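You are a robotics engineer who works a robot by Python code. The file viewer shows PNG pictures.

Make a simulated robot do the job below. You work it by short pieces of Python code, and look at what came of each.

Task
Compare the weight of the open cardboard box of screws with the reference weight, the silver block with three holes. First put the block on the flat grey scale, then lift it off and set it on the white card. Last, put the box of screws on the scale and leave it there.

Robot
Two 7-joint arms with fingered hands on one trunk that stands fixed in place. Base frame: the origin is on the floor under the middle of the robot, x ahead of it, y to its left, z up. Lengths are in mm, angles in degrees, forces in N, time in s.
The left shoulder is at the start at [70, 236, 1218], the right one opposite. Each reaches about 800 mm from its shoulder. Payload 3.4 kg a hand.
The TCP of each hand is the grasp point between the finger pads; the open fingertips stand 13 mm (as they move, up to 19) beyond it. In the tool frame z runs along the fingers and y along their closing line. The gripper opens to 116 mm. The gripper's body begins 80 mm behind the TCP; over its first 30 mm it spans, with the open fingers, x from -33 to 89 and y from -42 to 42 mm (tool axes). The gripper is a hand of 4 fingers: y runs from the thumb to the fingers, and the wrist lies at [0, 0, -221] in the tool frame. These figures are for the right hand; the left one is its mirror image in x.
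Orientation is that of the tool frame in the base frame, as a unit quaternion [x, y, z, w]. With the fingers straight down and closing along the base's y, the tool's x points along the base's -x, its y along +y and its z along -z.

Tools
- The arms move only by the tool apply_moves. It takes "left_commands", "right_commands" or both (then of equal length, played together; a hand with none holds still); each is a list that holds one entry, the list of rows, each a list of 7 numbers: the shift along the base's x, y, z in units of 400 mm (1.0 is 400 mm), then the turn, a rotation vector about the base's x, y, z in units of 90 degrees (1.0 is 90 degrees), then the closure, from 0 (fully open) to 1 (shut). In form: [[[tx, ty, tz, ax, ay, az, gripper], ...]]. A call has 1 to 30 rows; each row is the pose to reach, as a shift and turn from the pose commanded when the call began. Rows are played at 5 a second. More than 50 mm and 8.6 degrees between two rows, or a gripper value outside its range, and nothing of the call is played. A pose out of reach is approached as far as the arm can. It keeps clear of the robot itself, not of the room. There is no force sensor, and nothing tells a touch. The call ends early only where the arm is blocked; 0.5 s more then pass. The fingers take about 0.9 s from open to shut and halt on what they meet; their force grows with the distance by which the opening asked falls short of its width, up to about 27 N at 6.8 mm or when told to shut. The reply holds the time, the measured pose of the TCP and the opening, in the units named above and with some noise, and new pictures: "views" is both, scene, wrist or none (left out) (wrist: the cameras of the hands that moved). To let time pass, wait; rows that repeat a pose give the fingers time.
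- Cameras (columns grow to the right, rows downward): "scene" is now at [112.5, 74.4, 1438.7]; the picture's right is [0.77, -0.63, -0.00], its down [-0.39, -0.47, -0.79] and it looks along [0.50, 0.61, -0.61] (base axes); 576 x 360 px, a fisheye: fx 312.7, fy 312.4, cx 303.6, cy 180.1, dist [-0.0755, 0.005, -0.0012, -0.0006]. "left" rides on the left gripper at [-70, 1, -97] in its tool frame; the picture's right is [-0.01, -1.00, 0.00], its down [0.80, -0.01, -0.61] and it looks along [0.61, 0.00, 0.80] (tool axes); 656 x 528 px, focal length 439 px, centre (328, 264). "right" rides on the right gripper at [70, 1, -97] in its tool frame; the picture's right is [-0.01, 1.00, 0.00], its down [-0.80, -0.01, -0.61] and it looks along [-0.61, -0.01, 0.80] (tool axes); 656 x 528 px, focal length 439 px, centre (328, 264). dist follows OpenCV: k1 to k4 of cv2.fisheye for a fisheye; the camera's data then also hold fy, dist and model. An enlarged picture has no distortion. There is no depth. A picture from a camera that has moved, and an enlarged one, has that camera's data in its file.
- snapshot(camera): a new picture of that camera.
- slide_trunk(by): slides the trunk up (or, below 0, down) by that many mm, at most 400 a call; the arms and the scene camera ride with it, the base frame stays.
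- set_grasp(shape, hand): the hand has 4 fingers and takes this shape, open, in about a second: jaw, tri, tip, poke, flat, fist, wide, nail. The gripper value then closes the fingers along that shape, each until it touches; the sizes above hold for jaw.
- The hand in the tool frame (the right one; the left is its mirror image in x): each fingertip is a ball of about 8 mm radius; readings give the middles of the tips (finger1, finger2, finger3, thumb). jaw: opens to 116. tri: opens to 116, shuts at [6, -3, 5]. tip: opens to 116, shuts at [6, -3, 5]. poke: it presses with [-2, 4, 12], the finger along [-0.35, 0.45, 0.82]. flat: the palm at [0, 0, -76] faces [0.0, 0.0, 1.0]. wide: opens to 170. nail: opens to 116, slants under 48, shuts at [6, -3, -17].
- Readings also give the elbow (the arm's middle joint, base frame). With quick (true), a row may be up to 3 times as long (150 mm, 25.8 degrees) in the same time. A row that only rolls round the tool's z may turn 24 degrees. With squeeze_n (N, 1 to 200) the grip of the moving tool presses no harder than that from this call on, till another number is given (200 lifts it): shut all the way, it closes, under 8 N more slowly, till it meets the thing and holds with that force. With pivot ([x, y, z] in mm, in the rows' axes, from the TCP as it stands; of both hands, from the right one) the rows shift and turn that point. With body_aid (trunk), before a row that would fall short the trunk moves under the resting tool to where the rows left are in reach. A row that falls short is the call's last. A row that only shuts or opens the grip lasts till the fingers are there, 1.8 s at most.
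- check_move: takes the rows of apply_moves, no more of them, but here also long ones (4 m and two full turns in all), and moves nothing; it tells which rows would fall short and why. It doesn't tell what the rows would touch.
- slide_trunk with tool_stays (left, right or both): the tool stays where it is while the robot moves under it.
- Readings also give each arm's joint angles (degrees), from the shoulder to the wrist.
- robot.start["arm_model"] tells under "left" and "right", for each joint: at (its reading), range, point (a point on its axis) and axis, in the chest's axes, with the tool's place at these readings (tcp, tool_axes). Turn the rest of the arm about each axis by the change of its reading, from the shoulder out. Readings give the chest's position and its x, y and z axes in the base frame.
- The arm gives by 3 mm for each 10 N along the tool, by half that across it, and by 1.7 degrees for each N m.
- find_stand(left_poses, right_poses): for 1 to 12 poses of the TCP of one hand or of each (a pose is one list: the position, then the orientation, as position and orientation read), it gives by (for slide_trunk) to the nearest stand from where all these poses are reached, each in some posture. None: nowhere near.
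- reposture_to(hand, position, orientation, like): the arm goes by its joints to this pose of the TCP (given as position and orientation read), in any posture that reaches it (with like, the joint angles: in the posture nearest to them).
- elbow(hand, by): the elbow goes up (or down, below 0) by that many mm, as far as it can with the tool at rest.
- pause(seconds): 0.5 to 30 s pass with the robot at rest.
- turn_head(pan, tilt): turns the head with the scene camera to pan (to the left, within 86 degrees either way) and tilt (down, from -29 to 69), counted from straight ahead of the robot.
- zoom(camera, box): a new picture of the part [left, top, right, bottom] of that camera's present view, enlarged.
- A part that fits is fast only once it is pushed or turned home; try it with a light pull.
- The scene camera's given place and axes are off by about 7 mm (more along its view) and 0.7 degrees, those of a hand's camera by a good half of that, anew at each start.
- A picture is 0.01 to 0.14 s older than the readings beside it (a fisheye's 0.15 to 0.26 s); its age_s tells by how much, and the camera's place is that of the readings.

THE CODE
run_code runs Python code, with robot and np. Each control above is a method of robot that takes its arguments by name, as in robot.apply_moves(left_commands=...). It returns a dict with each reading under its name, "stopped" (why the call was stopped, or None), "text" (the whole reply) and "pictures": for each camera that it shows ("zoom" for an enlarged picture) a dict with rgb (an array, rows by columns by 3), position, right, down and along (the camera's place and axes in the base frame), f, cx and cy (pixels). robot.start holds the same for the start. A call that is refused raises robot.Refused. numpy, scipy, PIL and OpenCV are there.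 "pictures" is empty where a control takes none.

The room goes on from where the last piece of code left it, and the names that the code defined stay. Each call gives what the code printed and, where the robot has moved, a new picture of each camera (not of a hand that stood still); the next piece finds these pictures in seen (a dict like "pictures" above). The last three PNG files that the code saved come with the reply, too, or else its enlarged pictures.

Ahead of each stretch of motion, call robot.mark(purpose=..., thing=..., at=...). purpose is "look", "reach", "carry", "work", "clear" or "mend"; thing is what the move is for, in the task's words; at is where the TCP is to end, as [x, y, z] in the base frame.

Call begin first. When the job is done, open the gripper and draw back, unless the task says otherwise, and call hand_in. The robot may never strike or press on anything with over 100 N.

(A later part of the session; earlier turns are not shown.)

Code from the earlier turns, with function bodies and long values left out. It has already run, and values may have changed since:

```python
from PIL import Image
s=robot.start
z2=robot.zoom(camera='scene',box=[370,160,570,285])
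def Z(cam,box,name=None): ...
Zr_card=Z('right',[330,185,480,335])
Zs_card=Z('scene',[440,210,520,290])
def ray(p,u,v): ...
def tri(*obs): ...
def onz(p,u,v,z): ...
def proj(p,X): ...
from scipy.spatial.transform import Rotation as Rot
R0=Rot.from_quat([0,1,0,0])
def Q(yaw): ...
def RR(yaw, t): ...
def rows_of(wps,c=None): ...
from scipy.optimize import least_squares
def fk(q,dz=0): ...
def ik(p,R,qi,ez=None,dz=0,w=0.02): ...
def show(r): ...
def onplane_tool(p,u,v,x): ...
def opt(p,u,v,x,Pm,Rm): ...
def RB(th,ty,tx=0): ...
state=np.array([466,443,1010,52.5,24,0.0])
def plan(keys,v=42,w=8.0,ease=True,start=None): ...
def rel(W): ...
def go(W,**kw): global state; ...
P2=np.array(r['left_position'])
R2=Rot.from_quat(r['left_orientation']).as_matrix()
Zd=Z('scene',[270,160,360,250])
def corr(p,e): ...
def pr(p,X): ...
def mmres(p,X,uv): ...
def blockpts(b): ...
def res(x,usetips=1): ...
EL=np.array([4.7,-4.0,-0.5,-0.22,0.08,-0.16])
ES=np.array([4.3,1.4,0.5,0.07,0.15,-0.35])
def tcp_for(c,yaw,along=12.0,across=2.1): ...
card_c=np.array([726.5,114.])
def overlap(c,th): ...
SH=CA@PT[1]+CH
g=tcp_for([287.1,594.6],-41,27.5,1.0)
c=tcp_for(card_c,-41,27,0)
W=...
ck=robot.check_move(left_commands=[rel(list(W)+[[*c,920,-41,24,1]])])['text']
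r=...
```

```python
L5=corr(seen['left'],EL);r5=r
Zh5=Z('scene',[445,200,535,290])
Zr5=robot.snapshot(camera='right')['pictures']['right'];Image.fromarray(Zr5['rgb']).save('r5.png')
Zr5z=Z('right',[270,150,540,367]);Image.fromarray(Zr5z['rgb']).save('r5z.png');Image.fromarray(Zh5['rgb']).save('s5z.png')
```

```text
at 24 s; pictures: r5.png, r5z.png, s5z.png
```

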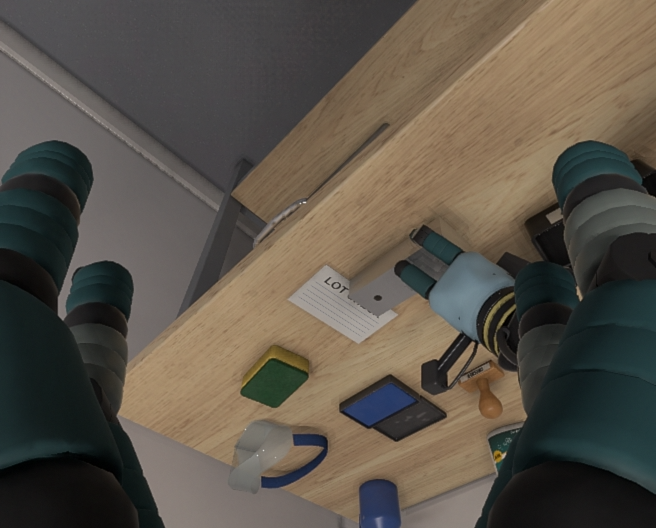

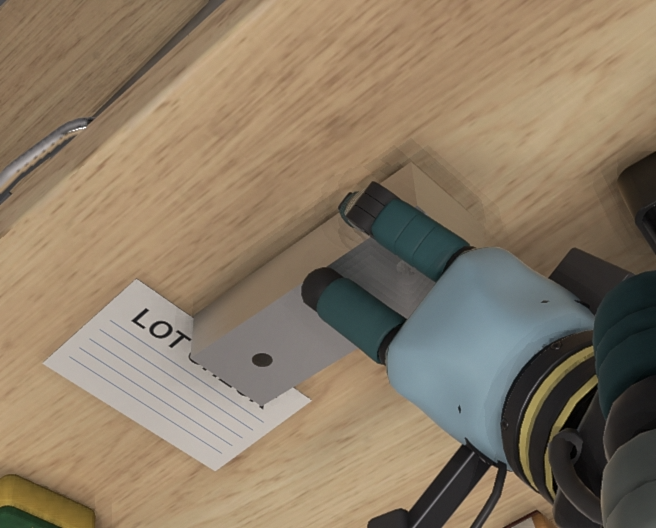

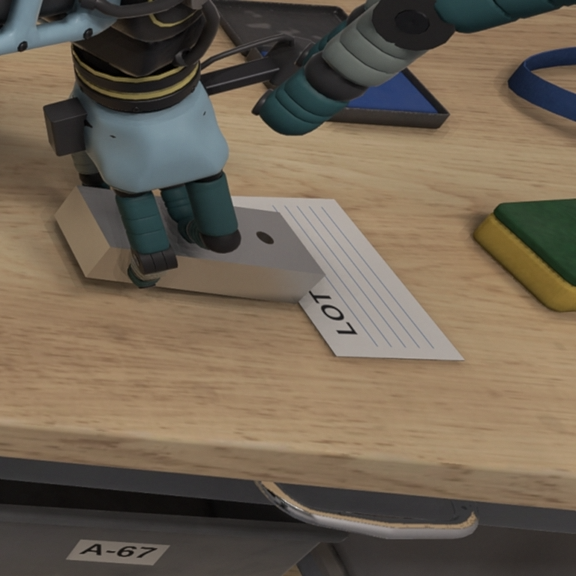

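```python
print(Zr5['position'],s['pictures']['right']['position'])
old=np.array([onz(Zr_card,*a,901) for a in [(152,168),(537,188),(484,363),(131,345)]]);print('old',old,old.mean(0))
A=onz(Zr5z,135,279,901);D=onz(Zr5z,44,362,901);C=onz(Zr5z,215,470,901);E_=onz(Zr5z,312,399,901)
print(A,D,C,E_,np.linalg.norm(D-A),np.linalg.norm(C-D),np.linalg.norm(E_-C))
print('centre',(A+C)/2,'angle',np.degrees(np.arctan2(*(C-D)[1::-1])),'old',np.degrees(np.arctan2(*(old[2]-old[3])[1::-1])))
S5=corr(Zh5,ES)
print('scene',[onz(S5,*a,901) for a in [(335,355),(464,360),(335,199)]])
P5=np.array(r5['left_position']);R5=Rot.from_quat(r5['left_orientation']).as_matrix()
print('tips',[(P5+R5@np.array(t)).round(1) for t in r5['left_fingertips']])
def fitblock(obs,x0):
    def pts(x):
        R=Rot.from_euler('ZYX',x[3:6],degrees=True).as_matrix();L,Wd,H=69.3,24.4,14.75
        d={'BL':(-L,Wd,H),'BR':(L,Wd,H),'FR':(L,-Wd,H),'FL':(-L,-Wd,H),'h1':(-44.6,0,H),'h2':(0,0,H),'h3':(44.6,0,H),'fl':(-L,-Wd,-H),'fr':(L,-Wd,-H),'bl':(-L,Wd,-H),'br':(L,Wd,-H)}
        return {k:x[:3]+R@np.array(v) for k,v in d.items()}
    o=least_squares(lambda x:np.concatenate([w*mmres(p,pts(x)[k],uv) for p,k,uv,w in obs]),x0)
    return o.x,pts(o.x),o.fun
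obs=[(L5,'BL',(221,402),1),(L5,'FL',(398,403),1),(L5,'h1',(310,316),1),(L5,'h2',(311.5,150.5),1),
     (S5,'h3',(265,238),.5),(S5,'FR',(327,278),.5),(S5,'fr',(298,301),.5),(S5,'BL',(80,187),.5),(S5,'bl',(55,216),.5),(S5,'fl',(88,276),.5),
     (Zr5z,'h3',(262,360),.2),(Zr5z,'FR',(191,357),.2),(Zr5z,'BR',(262,405),.2),(Zr5z,'fr',(193,317),.2),(Zr5z,'fl',(412,163),.2)]
xb,pb,fb=fitblock(obs,[725,114,925,-41,10,0]);print(xb.round(1),fb.round(1));print({k:v.round(1).tolist() for k,v in pb.items()})
```

```text
[ 405.6   22.5 1324.3] [ 404.1   22.9 1323.1]
old [[682.6  50.  901. ]
 [691.7 176.8 901. ]
 [767.4 171.3 901. ]
 [757.8  44.5 901. ]] [724.875 110.65  901.   ]
[729.4  16.2 901. ] [784.4 -32.9 901. ] [868.9  60.7 901. ] [812.8 111.8 901. ] 73.72794585501484 126.1 75.8842539661556
centre [799.15  38.45 901.  ] angle 47.924977949156364 old 85.67040894141321
scene [array([730.7,  23.4, 901. ]), array([787. , -26.6, 901. ]), array([870.5,  67.4, 901. ])]
tips [array([716. , 121. , 953.4]), array([711.5, 162.3, 928.5]), array([672.9, 118. , 929.7]), array([709.4, 110.4, 950.2])]
[ 7.237e+02  1.131e+02  9.221e+02 -4.120e+01  8.400e+00  9.000e-01] [ 0.4  0.2 -0.7 -0.1 -0.   0.  -0.2  0.6  0.9  0.4  0.2 -0.5 -0.3  1.1
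  0.2 -0.1  1.  -0.   0.3  0.5  0.7  0.1  0.8  0.2  0.7  0.1  1.1  0.
  0.2  0.2]
{'BL': [689.7, 175.0, 947.2], 'BR': [792.9, 84.7, 926.9], 'FR': [760.7, 48.0, 926.1], 'FL': [657.5, 138.3, 946.5], 'h1': [692.0, 140.5, 943.2], 'h2': [725.2, 111.5, 936.7], 'h3': [758.4, 82.5, 930.1], 'fl': [654.5, 141.5, 917.3], 'fr': [757.7, 51.2, 896.9], 'bl': [686.7, 178.1, 918.0], 'br': [789.9, 87.9, 897.7]}
at 24 s; pictures: none, as the robot has not moved
```

```python
import cv2
def fray(p,u,v):
    K=np.array([[p['f'],0,p['cx']],[0,p['fy'],p['cy']],[0,0,1]])
    x,y=cv2.fisheye.undistortPoints(np.array([[[u,v]]],float),K,np.array(p['dist'],float))[0,0]
    d=p['right']*x+p['down']*y+p['along'];return p['position'],d/np.linalg.norm(d)
def fonz(p,u,v,z):
    o,d=fray(p,u,v);return (o+d*(z-o[2])/d[2]).round(1)
Z2=corr(z2['pictures']['zoom'],ES)
print('tray bottom',[onz(Z2,*a,901) for a in [(27,256),(112,268)]],'top',[onz(Z2,*a,926) for a in [(27,201),(108,209),(120,252),(25,241)]])
print('sponge',[onz(Z2,*a,901) for a in [(366,292),(402,326),(470,324)]],'pad',[onz(Z2,*a,901) for a in [(270,232),(348,239)]])
Zt=Z('scene',[370,160,570,285])
a=z2['pictures']['zoom']['rgb'];b=Zt['rgb']
Image.fromarray(np.hstack([a,b])).save('cmp.png')
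a=s['pictures']['right']['rgb'].astype(int);b=Zr5['rgb'].astype(int)
Image.fromarray(np.clip(abs(a-b)*3,0,255).astype(np.uint8)).save('dif.png')
```

```text
tray bottom [array([592.3, 336.2, 901. ]), array([670.1, 242.7, 901. ])] top [array([667.4, 401.4, 926. ]), array([752.7, 307.4, 926. ]), array([681.1, 244.3, 926. ]), array([591.9, 344.9, 926. ])]
sponge [array([906.5,  -5.2, 901. ]), array([874.4, -50.9, 901. ]), array([ 948.1, -106.6,  901. ])] pad [array([935. , 125.9, 901. ]), array([1013.3,   42.6,  901. ])]
at 24 s; pictures: cmp.png, dif.png
```

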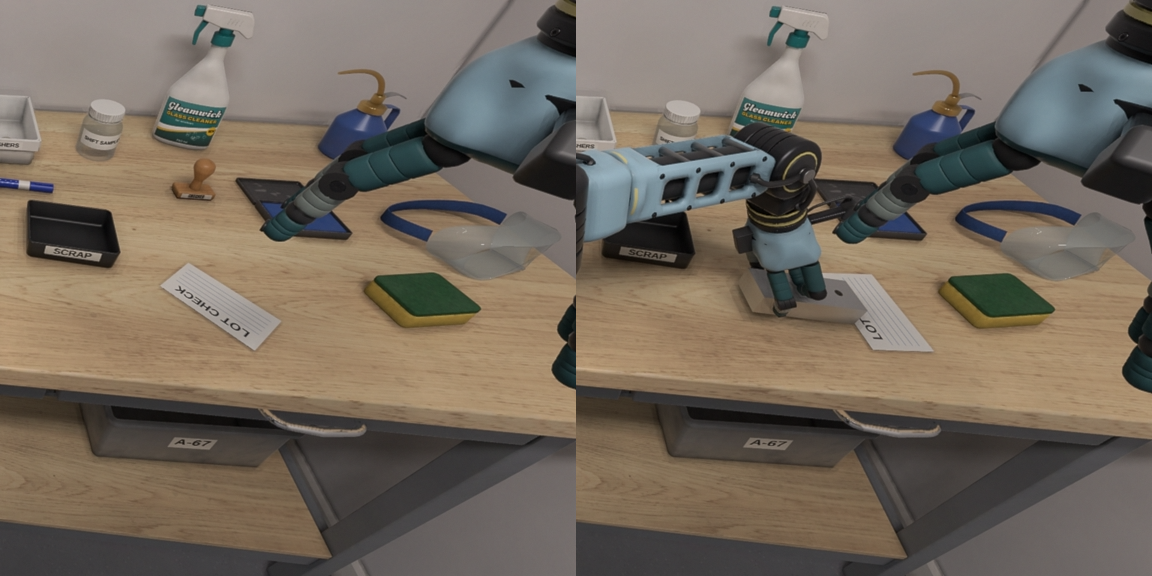

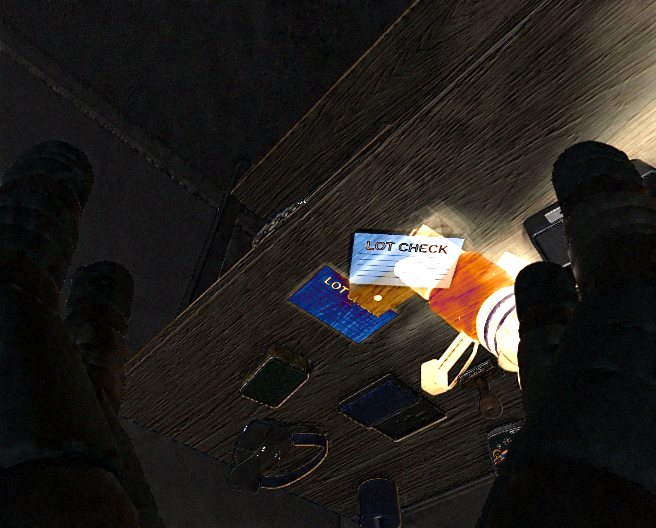

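```python
QT=np.array([19,0,4.])
def KQ(q,yaw,t,gr): return (*(np.array(q,float)-RR(yaw,t).apply(QT)),yaw,t,gr)
Qc=state[:3]+RR(state[3],state[4]).apply(QT);print(Qc)
keys=[KQ((650,171,929),-41,29,1),KQ((540,245,923),-41,42,1),KQ((513,263,913),-41,46,1)]
W=plan(keys,v=26,w=5)
ck=robot.check_move(left_commands=[rel(W)])['text'];print(len(W),ck)
if 'every row' in ck:
    robot.mark(purpose='mend',thing='silver block',at=[float(v) for v in W[-1][:3]])
    r=go(W)
    Zr6=Z('right',[380,60,656,282]);Zs6=Z('scene',[350,195,450,295])
```

```text
[694.25094483 142.03367597 930.61782195]
11 every row is in reach
left fingertips at the last pose, as now bent (base frame): [[529.0, 251.0, 947.0], [532.0, 285.0, 913.0], [493.0, 240.0, 913.0], [522.0, 240.0, 944.0]]
stopped None
clock 27.1
left_position [522.6, 254.5, 931.5]
left_orientation [0.32, 0.864, -0.138, 0.364]
left_opening 31.8
left_fingertips [[-18.5, 0.7, -5.5], [19.7, 28.9, 4.2], [19.1, -29.9, 3.5], [-18.0, -11.6, -1.5]]
left_joint angles [59.5, 78.2, -80.4, 111.1, -93.1, 28.0, -103.5]
left_elbow [143.9, 498.8, 1180.1]
chest position [4.0, 1.1, 1218.2]
at 27 s; pictures: scene, left, 092_zoom.png, 093_zoom.png
```

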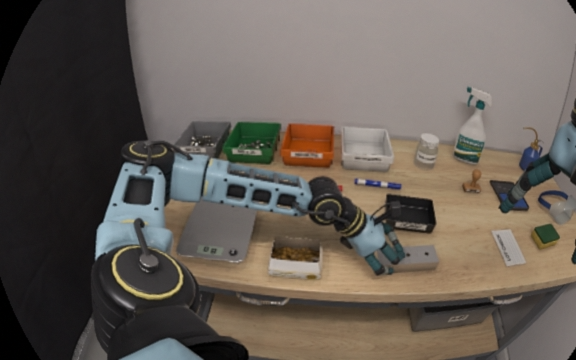

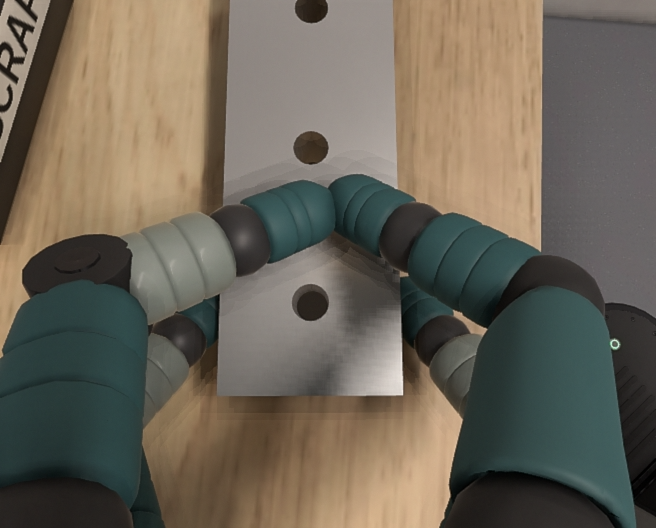

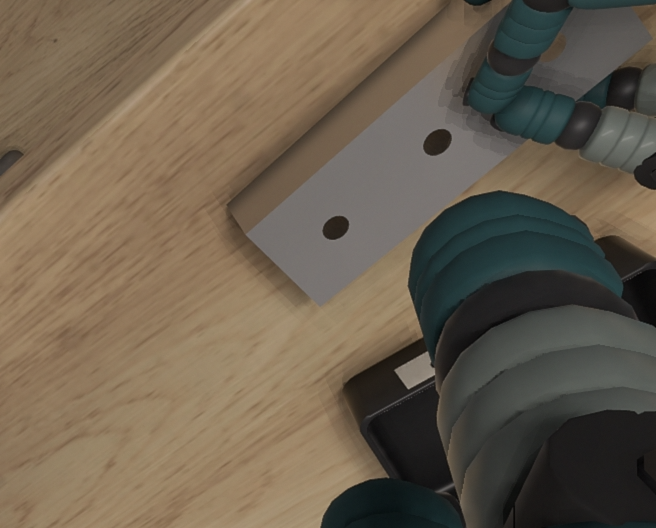

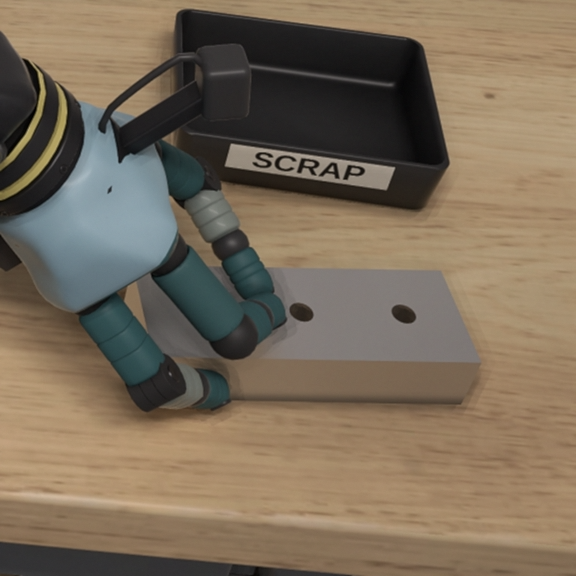

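```python
L6=corr(seen['left'],EL);S6=corr(Zs6,ES)
obs=[(L6,'BL',(218,395),1),(L6,'FL',(403,395),1),(L6,'h1',(310,302),1),(L6,'h2',(311,147.5),1),(L6,'h3',(311.5,8),1),
     (S6,'h3',(403,314),.5),(S6,'h2',(301,312),.5),(S6,'FR',(479,363),.5),(S6,'fr',(461,403),.5),(S6,'BR',(441,271),.5)]
xb,pb,fb=fitblock(obs,[545,235,916,-41,0,0]);print(xb.round(1),fb.round(1));print({k:v.round(1).tolist() for k,v in pb.items()})
Zc6=Z('scene',[470,210,545,285]);Zrc=Z('right',[270,240,420,360])
```

```text
[ 5.454e+02  2.339e+02  9.147e+02 -3.960e+01  5.000e-01  1.600e+00] [-0.1  0.9 -0.1  0.1  0.1  0.3 -0.3  0.2 -0.7  0.3  0.8  0.3  0.8  0.4
  1.   0.2  0.3  0.2  0.6 -0. ]
{'BL': [507.4, 296.5, 930.7], 'BR': [614.1, 208.1, 929.5], 'FR': [583.0, 170.5, 928.2], 'FL': [476.3, 259.0, 929.4], 'h1': [510.8, 262.0, 929.8], 'h2': [545.2, 233.5, 929.4], 'h3': [579.5, 205.1, 929.1], 'fl': [476.6, 259.7, 899.9], 'fr': [583.3, 171.3, 898.7], 'bl': [507.7, 297.3, 901.2], 'br': [614.4, 208.9, 900.0]}
at 29 s; pictures: 095_zoom.png, 096_zoom.png
```

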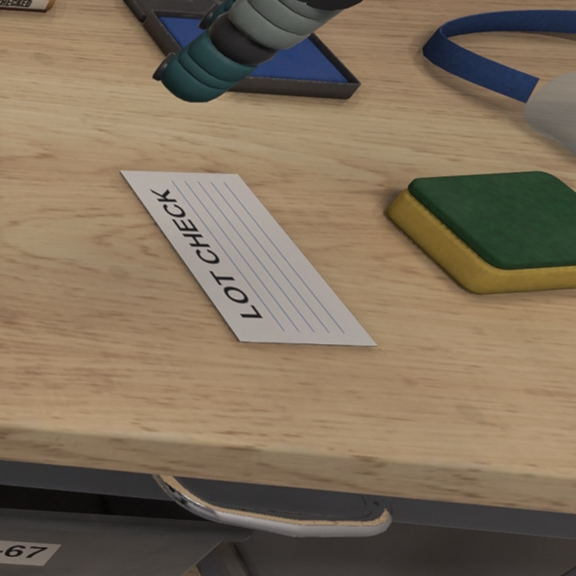

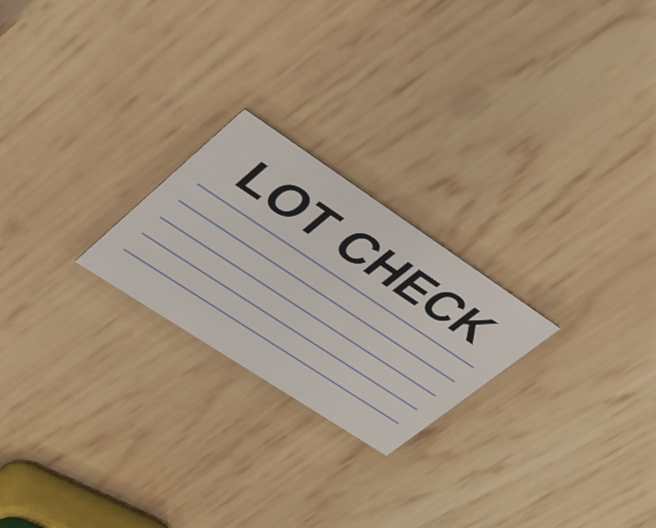

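```python
cs2=np.array([onz(corr(Zc6,ES),*a,901) for a in [(240,341),(120,171),(239,174),(377,346)]]);print(cs2,cs2.mean(0))
cr2=np.array([onz(Zrc,*a,901) for a in [(245,109),(560,326),(387,456),(75,261)]]);print(cr2,cr2.mean(0))
cs0=np.array([onz(corr(Zs_card,ES),*a,901) for a in [(323,365),(86,203),(157,145),(390,292)]]);print(cs0,cs0.mean(0))
ang=lambda c:np.degrees(np.arctan2(*((c[1]+c[2])-(c[0]+c[3]))[1::-1]));print(ang(cs2),ang(cr2),ang(cs0),ang(old))
for yaw in (-25,-30,-35):
    for t in (56,60,64,68):
        k=KQ((781,45,908),yaw,t,0);wr=np.array(k[:3])-RR(yaw,t).apply([0,0,221])
        print(yaw,t,wr.round(0),[round(np.linalg.norm(wr-SH+[0,0,d])) for d in (0,40,60,80,100)])
```

```text
[[730.6  23.  901. ]
 [812.9 117.4 901. ]
 [870.7  67.3 901. ]
 [786.7 -26.6 901. ]] [800.225  45.275 901.   ]
[[728.8  17.  901. ]
 [812.3 111.6 901. ]
 [869.4  61.1 901. ]
 [784.8 -33.7 901. ]] [798.825  39.    901.   ]
[[685.4  56.6 901. ]
 [692.9 181.9 901. ]
 [767.9 177.3 901. ]
 [759.6  51.7 901. ]] [726.45  116.875 901.   ]
48.55017926993624 48.40967580998018 86.39665406899806 85.78274651459449
-25 56 [ 622.  119. 1050.] [588, 578, 574, 570, 568]
-25 60 [ 613.  123. 1037.] [583, 572, 567, 563, 560]
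-25 64 [ 605.  127. 1024.] [580, 567, 562, 558, 554]
-25 68 [ 598.  130. 1010.] [578, 564, 559, 554, 549]
-30 56 [ 629.  133. 1050.] [592, 582, 578, 575, 572]
-30 60 [ 620.  138. 1037.] [588, 576, 572, 568, 565]
-30 64 [ 613.  142. 1024.] [584, 572, 567, 563, 559]
-30 68 [ 606.  146. 1010.] [582, 569, 564, 559, 554]
-35 56 [ 637.  146. 1050.] [598, 588, 584, 580, 578]
-35 60 [ 629.  151. 1037.] [594, 583, 578, 574, 571]
-35 64 [ 622.  156. 1024.] [591, 579, 574, 569, 565]
-35 68 [ 616.  161. 1010.] [589, 576, 570, 566, 561]
at 29 s; pictures: none, as the robot has not moved
```

```python
e_=np.array([np.cos(np.radians(48.5)),np.sin(np.radians(48.5))]);n_=np.array([e_[1],-e_[0]])
Qd=cs2[0,:2]+52*e_+24*n_;print(Qd)
QT=np.array([19,0,5.])
robot.mark(purpose='mend',thing='white card',at=[float(v) for v in KQ((*Qd,909),-27,61,0)[:3]])
st=state.copy()
W0=np.array([[*st[:2],st[2]+0.5,-41,46,0.56]])
r=go(W0,views='none')
W=plan([KQ((515,261,945),-41,47,0.53),KQ((560,225,975),-39,50,0.55),KQ((700,115,980),-32,57,0.64),KQ((*Qd,978),-27,61,0.66)],v=42)
ck=robot.check_move(left_commands=[rel(W)])['text'];print(len(W),ck)
if 'every row' in ck:
    r=go(W)
```

```text
[783.03117981  46.04281632]
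stopped None
clock 30.2
left_position [520.1, 255.3, 930.4]
left_orientation [0.321, 0.864, -0.138, 0.363]
left_opening 75.7
left_fingertips [[-19.2, 44.4, 5.4], [18.9, 46.0, 4.8], [19.1, -46.2, 3.9], [-18.9, -45.2, 5.6]]
left_joint angles [59.5, 78.2, -80.5, 111.1, -93.3, 28.1, -103.4]
left_elbow [143.9, 498.8, 1180.1]
chest position [3.8, 1.6, 1218.0]
11 every row is in reach
left fingertips at the last pose, as now bent (base frame): [[820.0, 78.0, 1011.0], [804.0, 87.0, 978.0], [761.0, 5.0, 978.0], [779.0, -3.0, 1011.0]]
stopped None
clock 33.7
left_position [787.8, 43.4, 998.0]
left_orientation [0.2, 0.838, -0.117, 0.493]
left_opening 58.9
left_fingertips [[-19.7, 36.6, 4.8], [18.9, 37.8, 5.3], [18.9, -37.2, 4.2], [-18.8, -37.7, 4.7]]
left_joint angles [73.9, 9.5, -76.7, 39.6, -113.5, 23.4, -84.1]
left_elbow [335.5, 254.9, 1148.0]
chest position [4.6, 0.1, 1216.4]
at 34 s; pictures: scene, left
```

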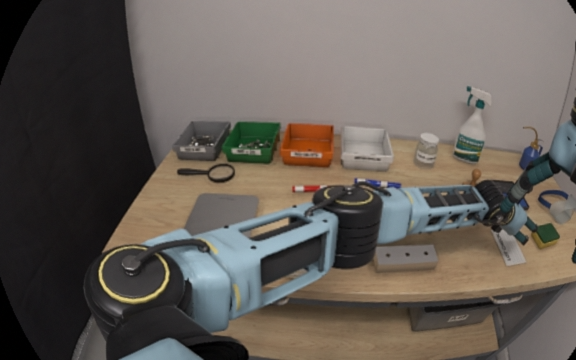

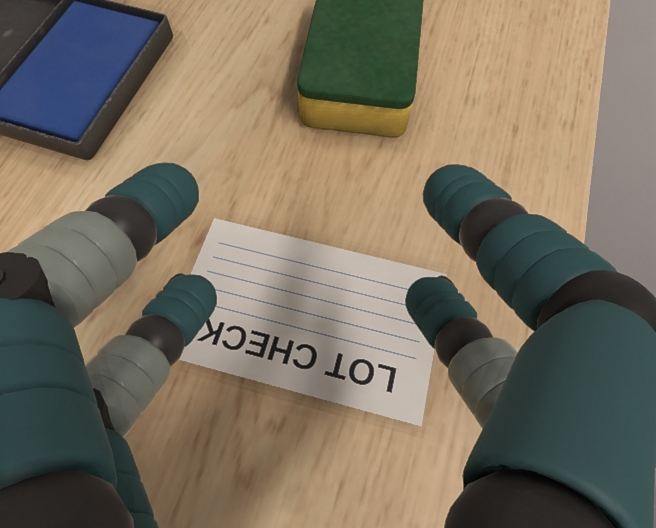

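```python
L7=corr(seen['left'],EL)
print([onz(L7,*a,901.5) for a in [(421,426),(214,218)]],cs2[0],cs2[2])
P7=np.array(r['left_position']);R7=Rot.from_quat(r['left_orientation']).as_matrix()
print([(P7+R7@np.array(t)).round(1) for t in r['left_fingertips']],state)
r=robot.slide_trunk(by=-60);show(r);print(r['right_position'])
P7=np.array(r['left_position']);R7=Rot.from_quat(r['left_orientation']).as_matrix()
print([(P7+R7@np.array(t)).round(1) for t in r['left_fingertips']])
state[2]-=60
```

```text
[array([733. ,  17.3, 901.5]), array([873. ,  62.6, 901.5])] [730.6  23.  901. ] [870.7  67.3 901. ]
[array([ 816.6,   69.8, 1012.9]), array([800.8,  79.2, 978.9]), array([766.1,  12.7, 979.4]), array([ 782.6,    3.8, 1012.1])] [ 7.87342123e+02  4.38462812e+01  9.97041823e+02 -2.70000000e+01
  6.10000000e+01  6.60000000e-01]
stopped None
clock 35.1
left_position [788.2, 42.8, 937.8]
left_orientation [0.201, 0.838, -0.118, 0.494]
left_opening 58.9
left_fingertips [[-19.7, 36.6, 4.8], [18.9, 37.8, 5.3], [18.9, -37.2, 4.2], [-18.8, -37.7, 4.7]]
left_joint angles [73.9, 9.3, -76.7, 39.2, -113.1, 23.2, -84.6]
left_elbow [337.3, 252.1, 1087.2]
chest position [3.2, 0.6, 1157.4]
[473.8, 21.9, 1168.3]
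[array([817. ,  69.2, 952.7]), array([801.3,  78.6, 918.7]), array([766.5,  12.1, 919.2]), array([782.9,   3.2, 951.9])]
at 35 s; pictures: scene, right, left
```

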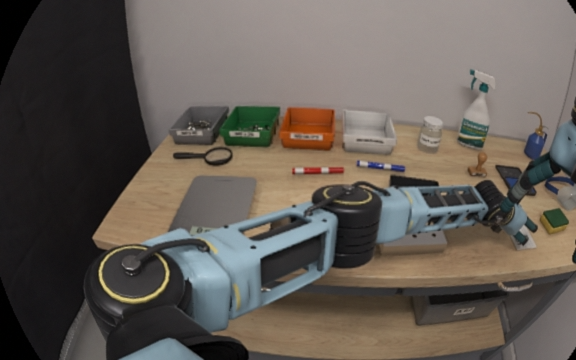

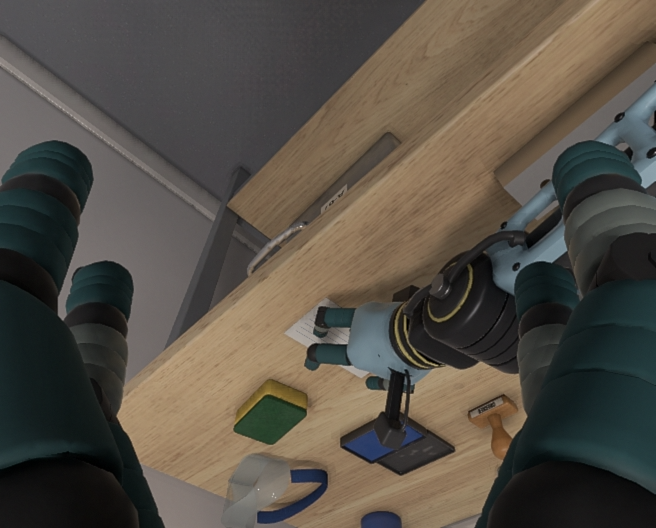

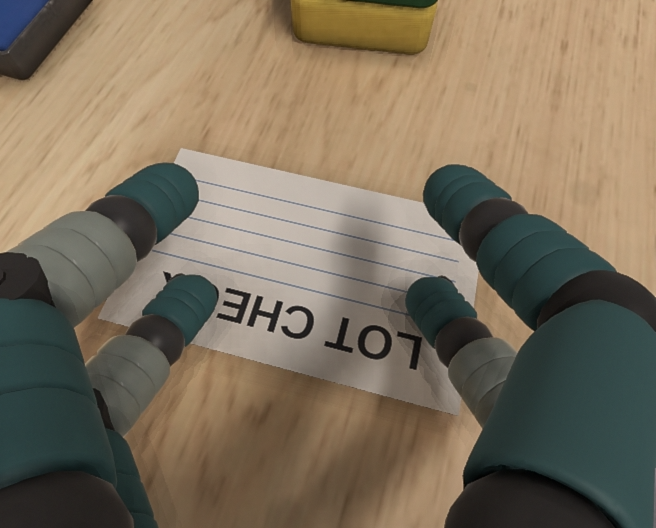

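```python
Qf=np.array([700.4,107.4]);zq=906.3
def drag(a,z=None): return KQ((*(Qd+(Qf-Qd)*a),z or zq),-27+37.6*a,61-4*a,0.66)
W=np.array([drag(0,913),drag(0,908.5),drag(0),drag(0.03),drag(0.10),drag(0.19),drag(0.27),drag(0.32)])
ck=robot.check_move(left_commands=[rel(list(W)+[drag(a) for a in (.5,.7,.85,1)])])['text'];print(ck)
if 'every row' in ck:
    robot.mark(purpose='mend',thing='white card',at=[float(v) for v in drag(1)[:3]])
    r=go(W)
    P7=np.array(r['left_position']);R7=Rot.from_quat(r['left_orientation']).as_matrix()
    print([(P7+R7@np.array(t)).round(1) for t in r['left_fingertips']])
```

```text
every row is in reach
left fingertips at the last pose, as now bent (base frame): [[715.0, 147.0, 940.0], [694.0, 144.0, 908.0], [707.0, 71.0, 909.0], [729.0, 74.0, 940.0]]
stopped None
clock 37.2
left_position [761.3, 62.5, 929.0]
left_orientation [0.109, 0.86, -0.07, 0.494]
left_opening 59.7
left_fingertips [[-19.7, 36.6, 4.8], [18.6, 36.6, 4.7], [18.4, -38.0, 4.9], [-18.8, -37.7, 4.7]]
left_joint angles [69.7, 16.4, -76.0, 58.4, -149.7, 35.5, -42.7]
left_elbow [326.2, 286.3, 1069.5]
chest position [3.5, 1.0, 1158.2]
[array([784.3,  94.4, 943.2]), array([765.5,  99. , 910.1]), array([746.7,  26.8, 911.1]), array([764.7,  22.8, 943.4])]
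at 37 s; pictures: scene, left
```

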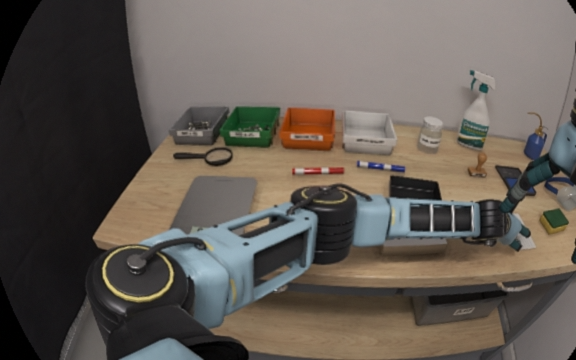

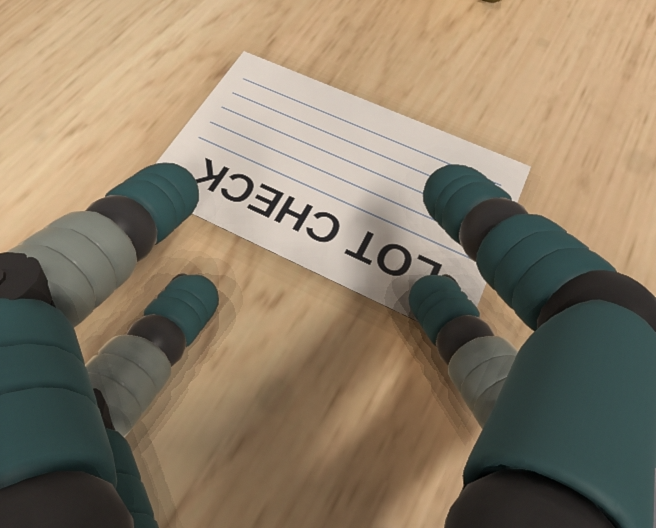

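```python
L8=corr(seen['left'],EL)
print([onz(L8,*a,901.5) for a in [(244,51),(531,166)]],[onz(L7,*a,901.5) for a in [(214,218)]])
print('cmd',state,KQ((0,0,0),state[3],state[4],0))
print((Rot.from_quat(r['left_orientation'])*RR(state[3],state[4]).inv()).as_rotvec(degrees=True))
Z8=Z('left',[340,200,560,380]);Z8s=Z('scene',[470,185,560,275]);Z8r=Z('right',[260,260,440,400])
```

```text
[array([871.6,  64.1, 901.5]), array([789.1, -30.8, 901.5])] [array([873. ,  62.6, 901.5])]
cmd [ 7.61673089e+02  6.43179346e+01  9.25228992e+02 -1.49680000e+01
  5.97200000e+01  6.60000000e-01] (np.float64(5.083886564895735), np.float64(-1.359180518453704), np.float64(18.928991671864846), np.float64(-14.968), np.float64(59.72), 0)
[-0.73488163  0.0688152   0.10310758]
at 38 s; pictures: 106_zoom.png, 107_zoom.png, 108_zoom.png
```

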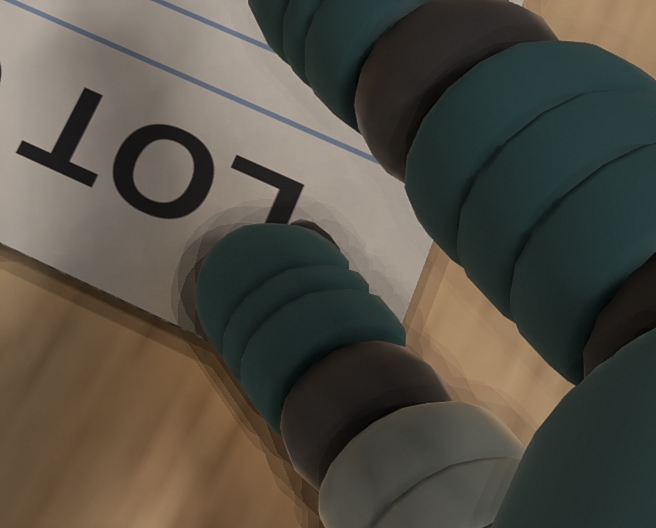

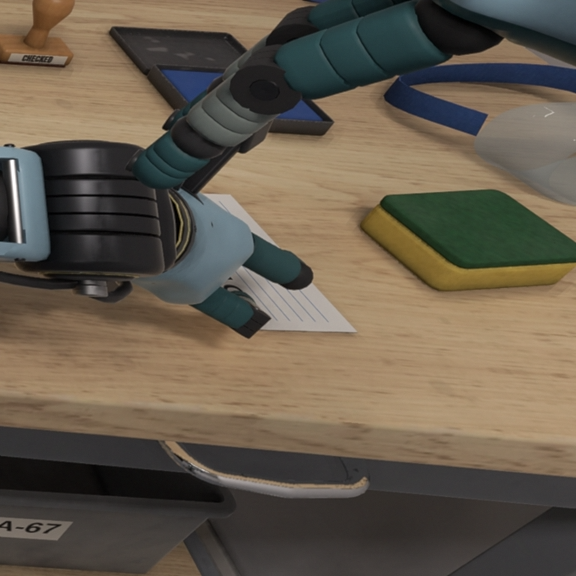

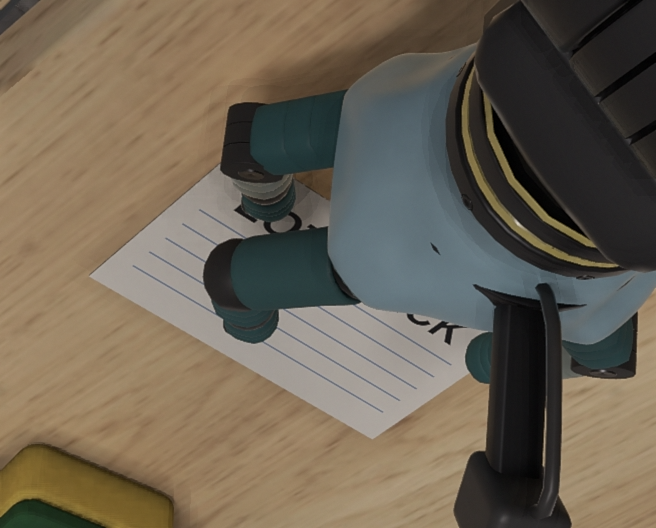

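```python
Zn1=Z('scene',[490,170,530,210])
Zn2=Z('left',[130,250,240,340])
Zn3=Z('scene',[500,220,545,265])
print(r['right_position'],r['right_orientation'],r['right_fingertips'])
```

```text
[473.6, 21.9, 1167.9] [0.001, 1.0, 0.0, 0.0] [[18.7, 66.6, 4.6], [-18.9, 65.1, 5.0], [-19.9, -65.9, 5.2], [19.1, -66.4, 5.2]]
at 38 s; pictures: 109_zoom.png, 110_zoom.png, 111_zoom.png
```

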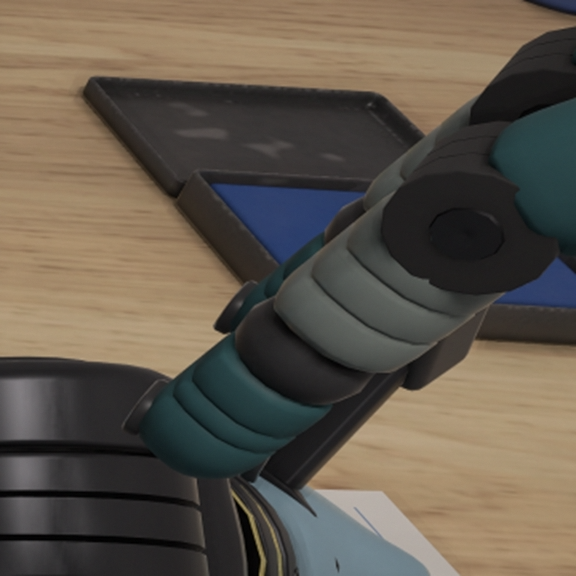

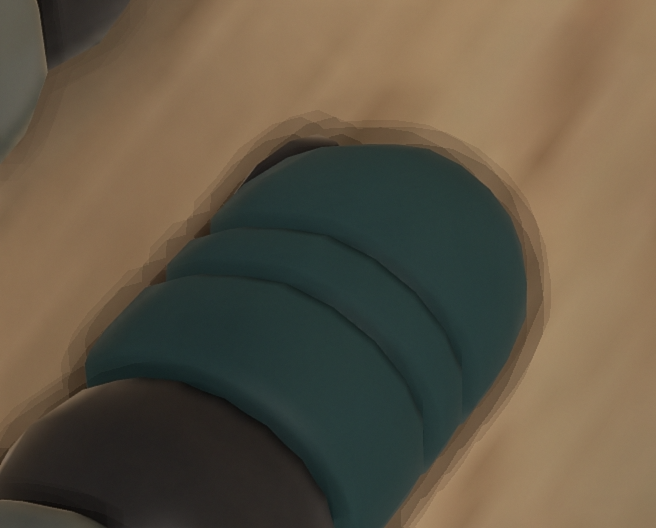

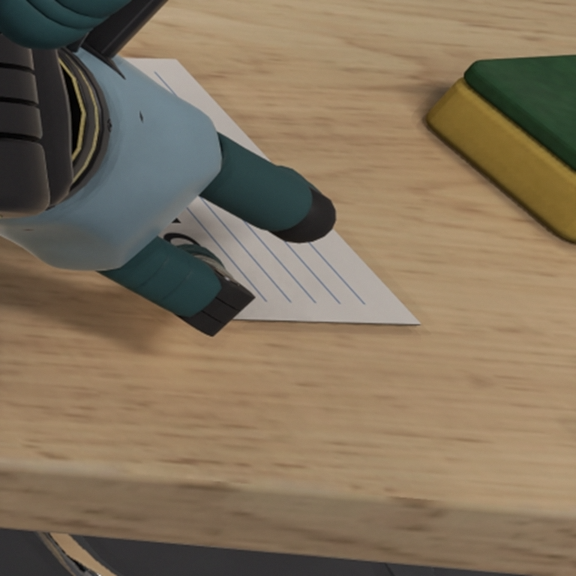

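```python
WT=np.array([19,93.5,-13.])
def KW(q,yaw,t,gr=0): return (*(np.array(q,float)-RR(yaw,t).apply(WT)),yaw,t,gr)
Pc=np.array([807.5,82.]);Pf=np.array([700.,151.])
k1=KW((*Pc,920),-42,62)
W=plan([(state[0],state[1]-2,state[2]+12,state[3]-1,60,0.6),((state[0]+k1[0])/2,(state[1]+k1[1])/2,k1[2]+10,-29,61,0.2),k1],v=25,w=6)
def drag2(a,z=906.7): return KW((*(Pc+(Pf-Pc)*a),z),-42+30*a,62-4*a)
ck=robot.check_move(left_commands=[rel(list(W)+[drag2(a) for a in (0,.25,.5,.75,1)])])['text'];print(len(W),ck);print(W.round(1).tolist())
if 'every row' in ck:
    robot.mark(purpose='mend',thing='white card',at=[float(v) for v in drag2(0)[:3]])
    r=go(W)
    def tips(r):
        P=np.array(r['left_position']);R=Rot.from_quat(r['left_orientation']).as_matrix()
        return np.array([(P+R@np.array(t)).round(1) for t in r['left_fingertips']])
    print(tips(r));Z9r=Z('right',[260,260,440,400])
```

```text
7 every row is in reach
left fingertips at the last pose, as now bent (base frame): [[724.0, 88.0, 931.0], [704.0, 92.0, 899.0], [689.0, 20.0, 899.0], [708.0, 15.0, 931.0]]
[[761.7, 63.3, 934.2, -15.5, 59.9, 0.6], [761.5, 54.4, 939.4, -19.5, 60.4, 0.5], [761.1, 41.0, 940.5, -25.1, 60.7, 0.3], [760.8, 27.3, 940.4, -30.7, 61.1, 0.2], [760.4, 13.3, 937.0, -36.4, 61.6, 0.1], [760.2, 3.7, 933.0, -40.1, 61.9, 0.0], [760.1, -1.1, 930.7, -42.0, 62.0, 0.0]]
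stopped None
clock 40.0
left_position [760.0, -1.3, 931.5]
left_orientation [0.305, 0.802, -0.184, 0.479]
left_opening 168.3
left_fingertips [[-19.4, 94.1, -13.0], [18.6, 93.1, -11.7], [18.9, -93.5, -13.3], [-18.9, -94.1, -12.2]]
left_joint angles [71.8, 8.0, -73.0, 37.7, -83.5, 25.8, -122.8]
left_elbow [332.5, 247.2, 1079.2]
chest position [5.6, -0.1, 1157.0]
[[821.   70.5 954.5]
 [807.7  80.9 920.4]
 [682.3 -57.3 921.4]
 [696.  -70.3 954.2]]
at 40 s; pictures: scene, left, 114_zoom.png
```

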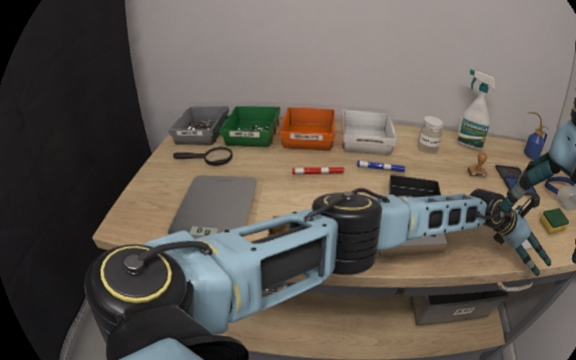

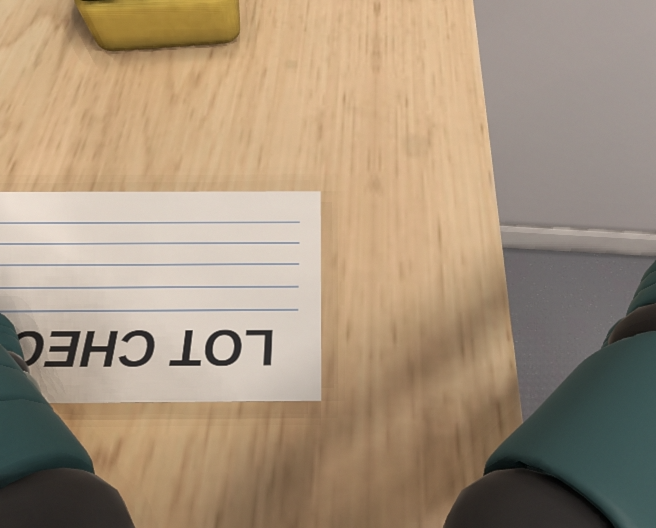

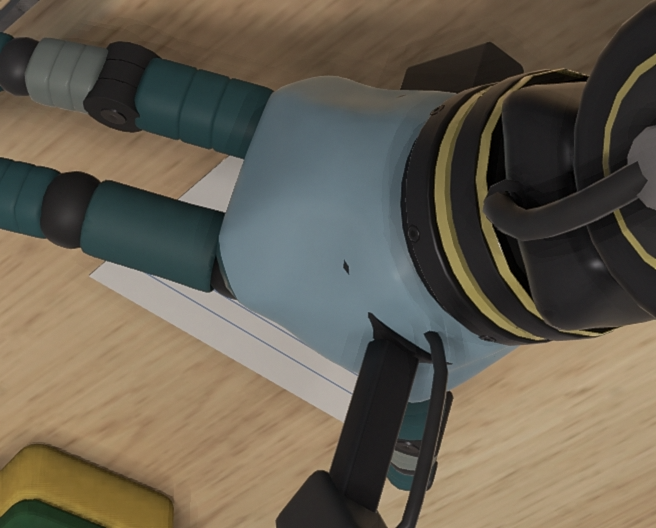

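```python
Zdc=corr(Zd,ES)
for uv in [(0,33),(38,115),(62,103),(40,15)]:
    o_,d_=ray(Zdc,*uv);o_=R2.T@(o_-P2);d_=R2.T@d_
    for y in (-9,9):
        X=o_+d_*(y-o_[1])/d_[1];k=drag2(0)
        print(uv,y,X.round(0),'height when pressing',round((np.array(k[:3])+RR(k[3],k[4]).apply(X))[2]-901))
```

```text
(0, 33) -9 [  46.   -9. -128.] height when pressing 36
(0, 33) 9 [  52.    9. -117.] height when pressing 25
(38, 115) -9 [ 50.  -9. -92.] height when pressing 16
(38, 115) 9 [ 56.   9. -81.] height when pressing 4
(62, 103) -9 [ 40.  -9. -93.] height when pressing 25
(62, 103) 9 [ 47.   9. -82.] height when pressing 14
(40, 15) -9 [  31.   -9. -128.] height when pressing 49
(40, 15) 9 [  37.    9. -118.] height when pressing 39
at 40 s; pictures: none, as the robot has not moved
```

```python
W=np.array([drag2(0,914),drag2(0,909),drag2(0),drag2(0.03),drag2(0.09),drag2(0.16),drag2(0.2)])
robot.mark(purpose='mend',thing='white card',at=[float(v) for v in drag2(1)[:3]])
r=go(W);print(tips(r))
L9=corr(seen['left'],EL)
```

```text
stopped None
clock 41.9
left_position [747.4, 6.8, 919.6]
left_orientation [0.267, 0.818, -0.157, 0.484]
left_opening 169.4
left_fingertips [[-18.8, 93.9, -14.1], [19.4, 94.2, -12.7], [18.9, -93.5, -13.3], [-18.9, -94.1, -12.2]]
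left_joint angles [74.2, 14.9, -86.2, 51.5, -104.9, 19.0, -86.9]
left_elbow [334.5, 279.1, 1083.0]
chest position [5.5, -0.2, 1157.0]
[[800.   84.6 943. ]
 [786.4  95.  908.9]
 [675.5 -56.5 909.3]
 [690.7 -68.3 941.9]]
at 42 s; pictures: scene, left
```

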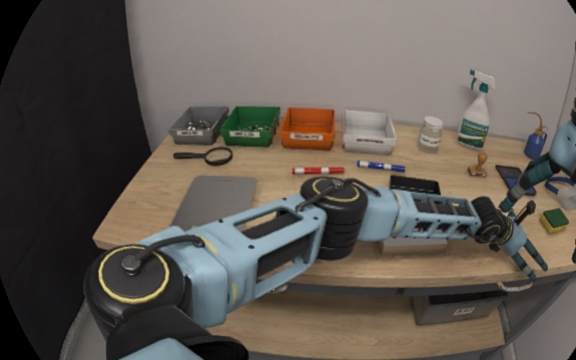

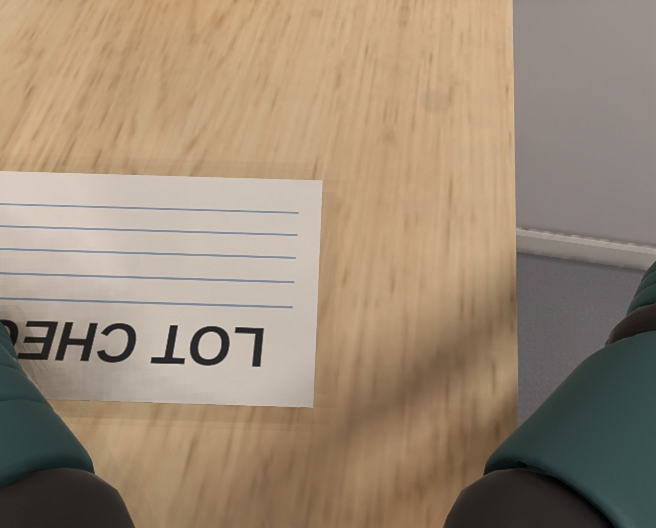

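```python
def cardpose(L,A_uv,D_uv,far_uv):
    A=onz(L,*A_uv,901.5)[:2];D=onz(L,*D_uv,901.5)[:2];F=onz(L,*far_uv,901.5)[:2]
    e=(F-D)/np.linalg.norm(F-D);return ((A+D)/2+63.2*e).round(1),round(np.degrees(np.arctan2(e[1],e[0])),1),round(np.linalg.norm(A-D),1)
print(cardpose(L9,(313,408),(323,180),(0,171)))
def RR3(yaw,t,roll): return Rot.from_euler('z',yaw,degrees=True)*Rot.from_euler('x',-roll,degrees=True)*Rot.from_euler('y',-t,degrees=True)*R0
cur=(state[:3].copy(),RR(state[3],state[4]))
def rel3(Ps): return [[*((p-cur[0])/400).tolist(),*((R*cur[1].inv()).as_rotvec(degrees=True)/90).tolist(),float(g)] for p,R,g in Ps]
def go3(Ps,**kw):
    global cur
    r=robot.apply_moves(left_commands=[rel3(Ps)],**kw);cur=(Ps[-1][0].copy(),Ps[-1][1]);show(r)
    if 'short' in r['text'] or r['stopped']: print(r['text'])
    return r
def drag3(a,z=906.7,yend=10):
    b=(a-0.2)/0.8
    R=RR3(-36+(yend+36)*b,61.2-11*b,3*min(1,2*b))
    return (np.array([*(Pc+(Pf-Pc)*a),z])-R.apply(WT),R,0)
p_,R_,_=drag3(1);print(p_+R_.apply([19,93.5,-13]),p_+R_.apply([19,-93.5,-13]),p_+R_.apply([0,0,-221]))
Ps=[drag3(a) for a in (0.24,0.31,0.39,0.47,0.55,0.63,0.69,0.72)]
ck=robot.check_move(left_commands=[rel3(Ps+[drag3(a) for a in (.8,.9,1)])])['text'];print(ck)
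if 'every row' in ck:
    r=go3(Ps);print(tips(r));L10=corr(seen['left'],EL)
```

```text
(array([804.5,  40.4]), np.float64(47.2), np.float64(82.6))
[700.  151.  906.7] [732.42770719 -32.90666624 916.48682382] [ 569.47329243   41.02375215 1059.13114353]
every row is in reach
left fingertips at the last pose, as now bent (base frame): [[724.0, 157.0, 938.0], [701.0, 151.0, 908.0], [733.0, -34.0, 918.0], [757.0, -28.0, 947.0]]
stopped None
clock 44.7
left_position [741.0, 35.8, 921.4]
left_orientation [0.035, 0.89, -0.047, 0.452]
left_opening 169.2
left_fingertips [[-18.8, 93.9, -14.1], [19.0, 94.2, -13.9], [18.9, -93.5, -13.3], [-18.9, -94.1, -12.2]]
left_joint angles [74.3, 11.6, -83.4, 58.8, -149.1, 47.0, -27.7]
left_elbow [332.5, 261.8, 1089.2]
chest position [4.0, -0.1, 1158.1]
[[750.6 130.3 940. ]
 [728.5 131.3 909.3]
 [709.4 -55.1 918.8]
 [732.5 -56.6 948.7]]
at 45 s; pictures: scene, left
```

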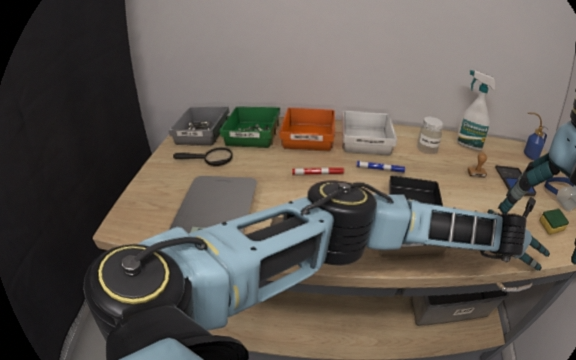

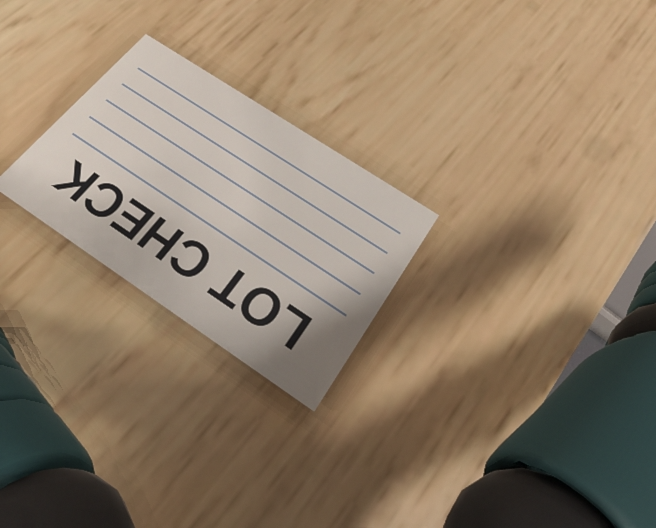

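```python
L9b=L10;L10=corr(seen['left'],EL)
print('before',cardpose(L9,(321,401),(320,191),(0,191)))
print('after 1',cardpose(L9b,(313,408),(323,180),(0,171)))
print('after 2',cardpose(L10,(315,410),(438,215),(146,34)))
print((Rot.from_quat(r['left_orientation'])*cur[1].inv()).as_rotvec(degrees=True),np.array(r['left_position'])-cur[0])
Z10=Z('right',[260,240,480,400])
```

```text
before (array([801.5,  42.3]), np.float64(49.0), np.float64(75.5))
after 1 (array([784.2,  55.5]), np.float64(52.7), np.float64(75.3))
after 2 (array([769.8,  63.1]), np.float64(50.9), np.float64(74.7))
[0.02220464 0.04200913 0.07357479] [-0.77666401 -1.13643849  2.06817235]
at 45 s; pictures: 121_zoom.png
```

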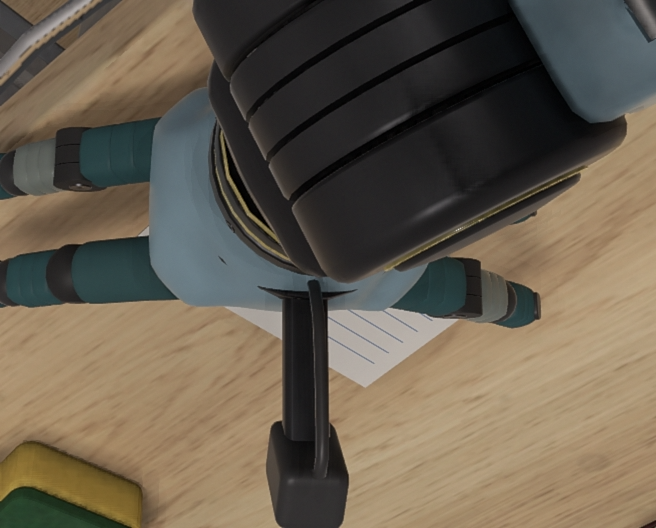

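```python
cc=np.array([769.8,63.1]);e_=np.array([np.cos(np.radians(50.9)),np.sin(np.radians(50.9))]);n_=np.array([e_[1],-e_[0]])
Pc=cc+50*e_-23*n_;Pf=np.array([695.,168.]);print(Pc)
def PW(xy,z,yaw,t,roll=3,g=0):
    R=RR3(yaw,t,roll);return (np.array([*xy,z])-R.apply(WT),R,g)
def drag4(a,z=903.3): return PW(Pc+(Pf-Pc)*a,z,-22+20*a,52-3*a)
P0=np.array([730.1,131.7])
Ps=[PW(P0,916,-6.5,54),PW(P0+(Pc-P0)*.3,922,-11,53.5),PW(P0+(Pc-P0)*.7,922,-17,52.7),PW(P0+(Pc-P0)*.95,918,-21,52.1),drag4(0,912),drag4(0,906),drag4(0),drag4(0.04),drag4(.13),drag4(.25),drag4(.36),drag4(.43)]
ck=robot.check_move(left_commands=[rel3(Ps+[drag4(a) for a in (.6,.8,1)])])['text'];print(ck)
if 'every row' in ck:
    robot.mark(purpose='mend',thing='white card',at=[float(v) for v in drag4(1)[0]])
    r=go3(Ps);print(tips(r))
    print((Rot.from_quat(r['left_orientation'])*cur[1].inv()).as_rotvec(degrees=True),np.array(r['left_position'])-cur[0])
```

```text
[783.48472301 116.40786392]
every row is in reach
left fingertips at the last pose, as now bent (base frame): [[720.0, 169.0, 934.0], [695.0, 169.0, 906.0], [689.0, -19.0, 915.0], [714.0, -19.0, 943.0]]
stopped None
clock 47.6
left_position [747.0, 40.4, 917.4]
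left_orientation [0.099, 0.898, -0.069, 0.424]
left_opening 169.2
left_fingertips [[-18.8, 93.9, -14.1], [19.0, 94.2, -13.9], [18.9, -93.5, -13.3], [-18.9, -94.1, -12.2]]
left_joint angles [75.7, 12.8, -83.7, 55.2, -135.2, 41.3, -44.4]
left_elbow [335.1, 272.7, 1097.3]
chest position [3.6, -0.3, 1158.1]
[[770.3 132.3 937.1]
 [747.1 137.  907.7]
 [703.2 -45.4 914.9]
 [727.4 -50.7 943.5]]
[ 0.66445247 -0.27714966 -0.26473145] [ 1.63236666 -2.57211573  2.74259023]
at 48 s; pictures: scene, left
```

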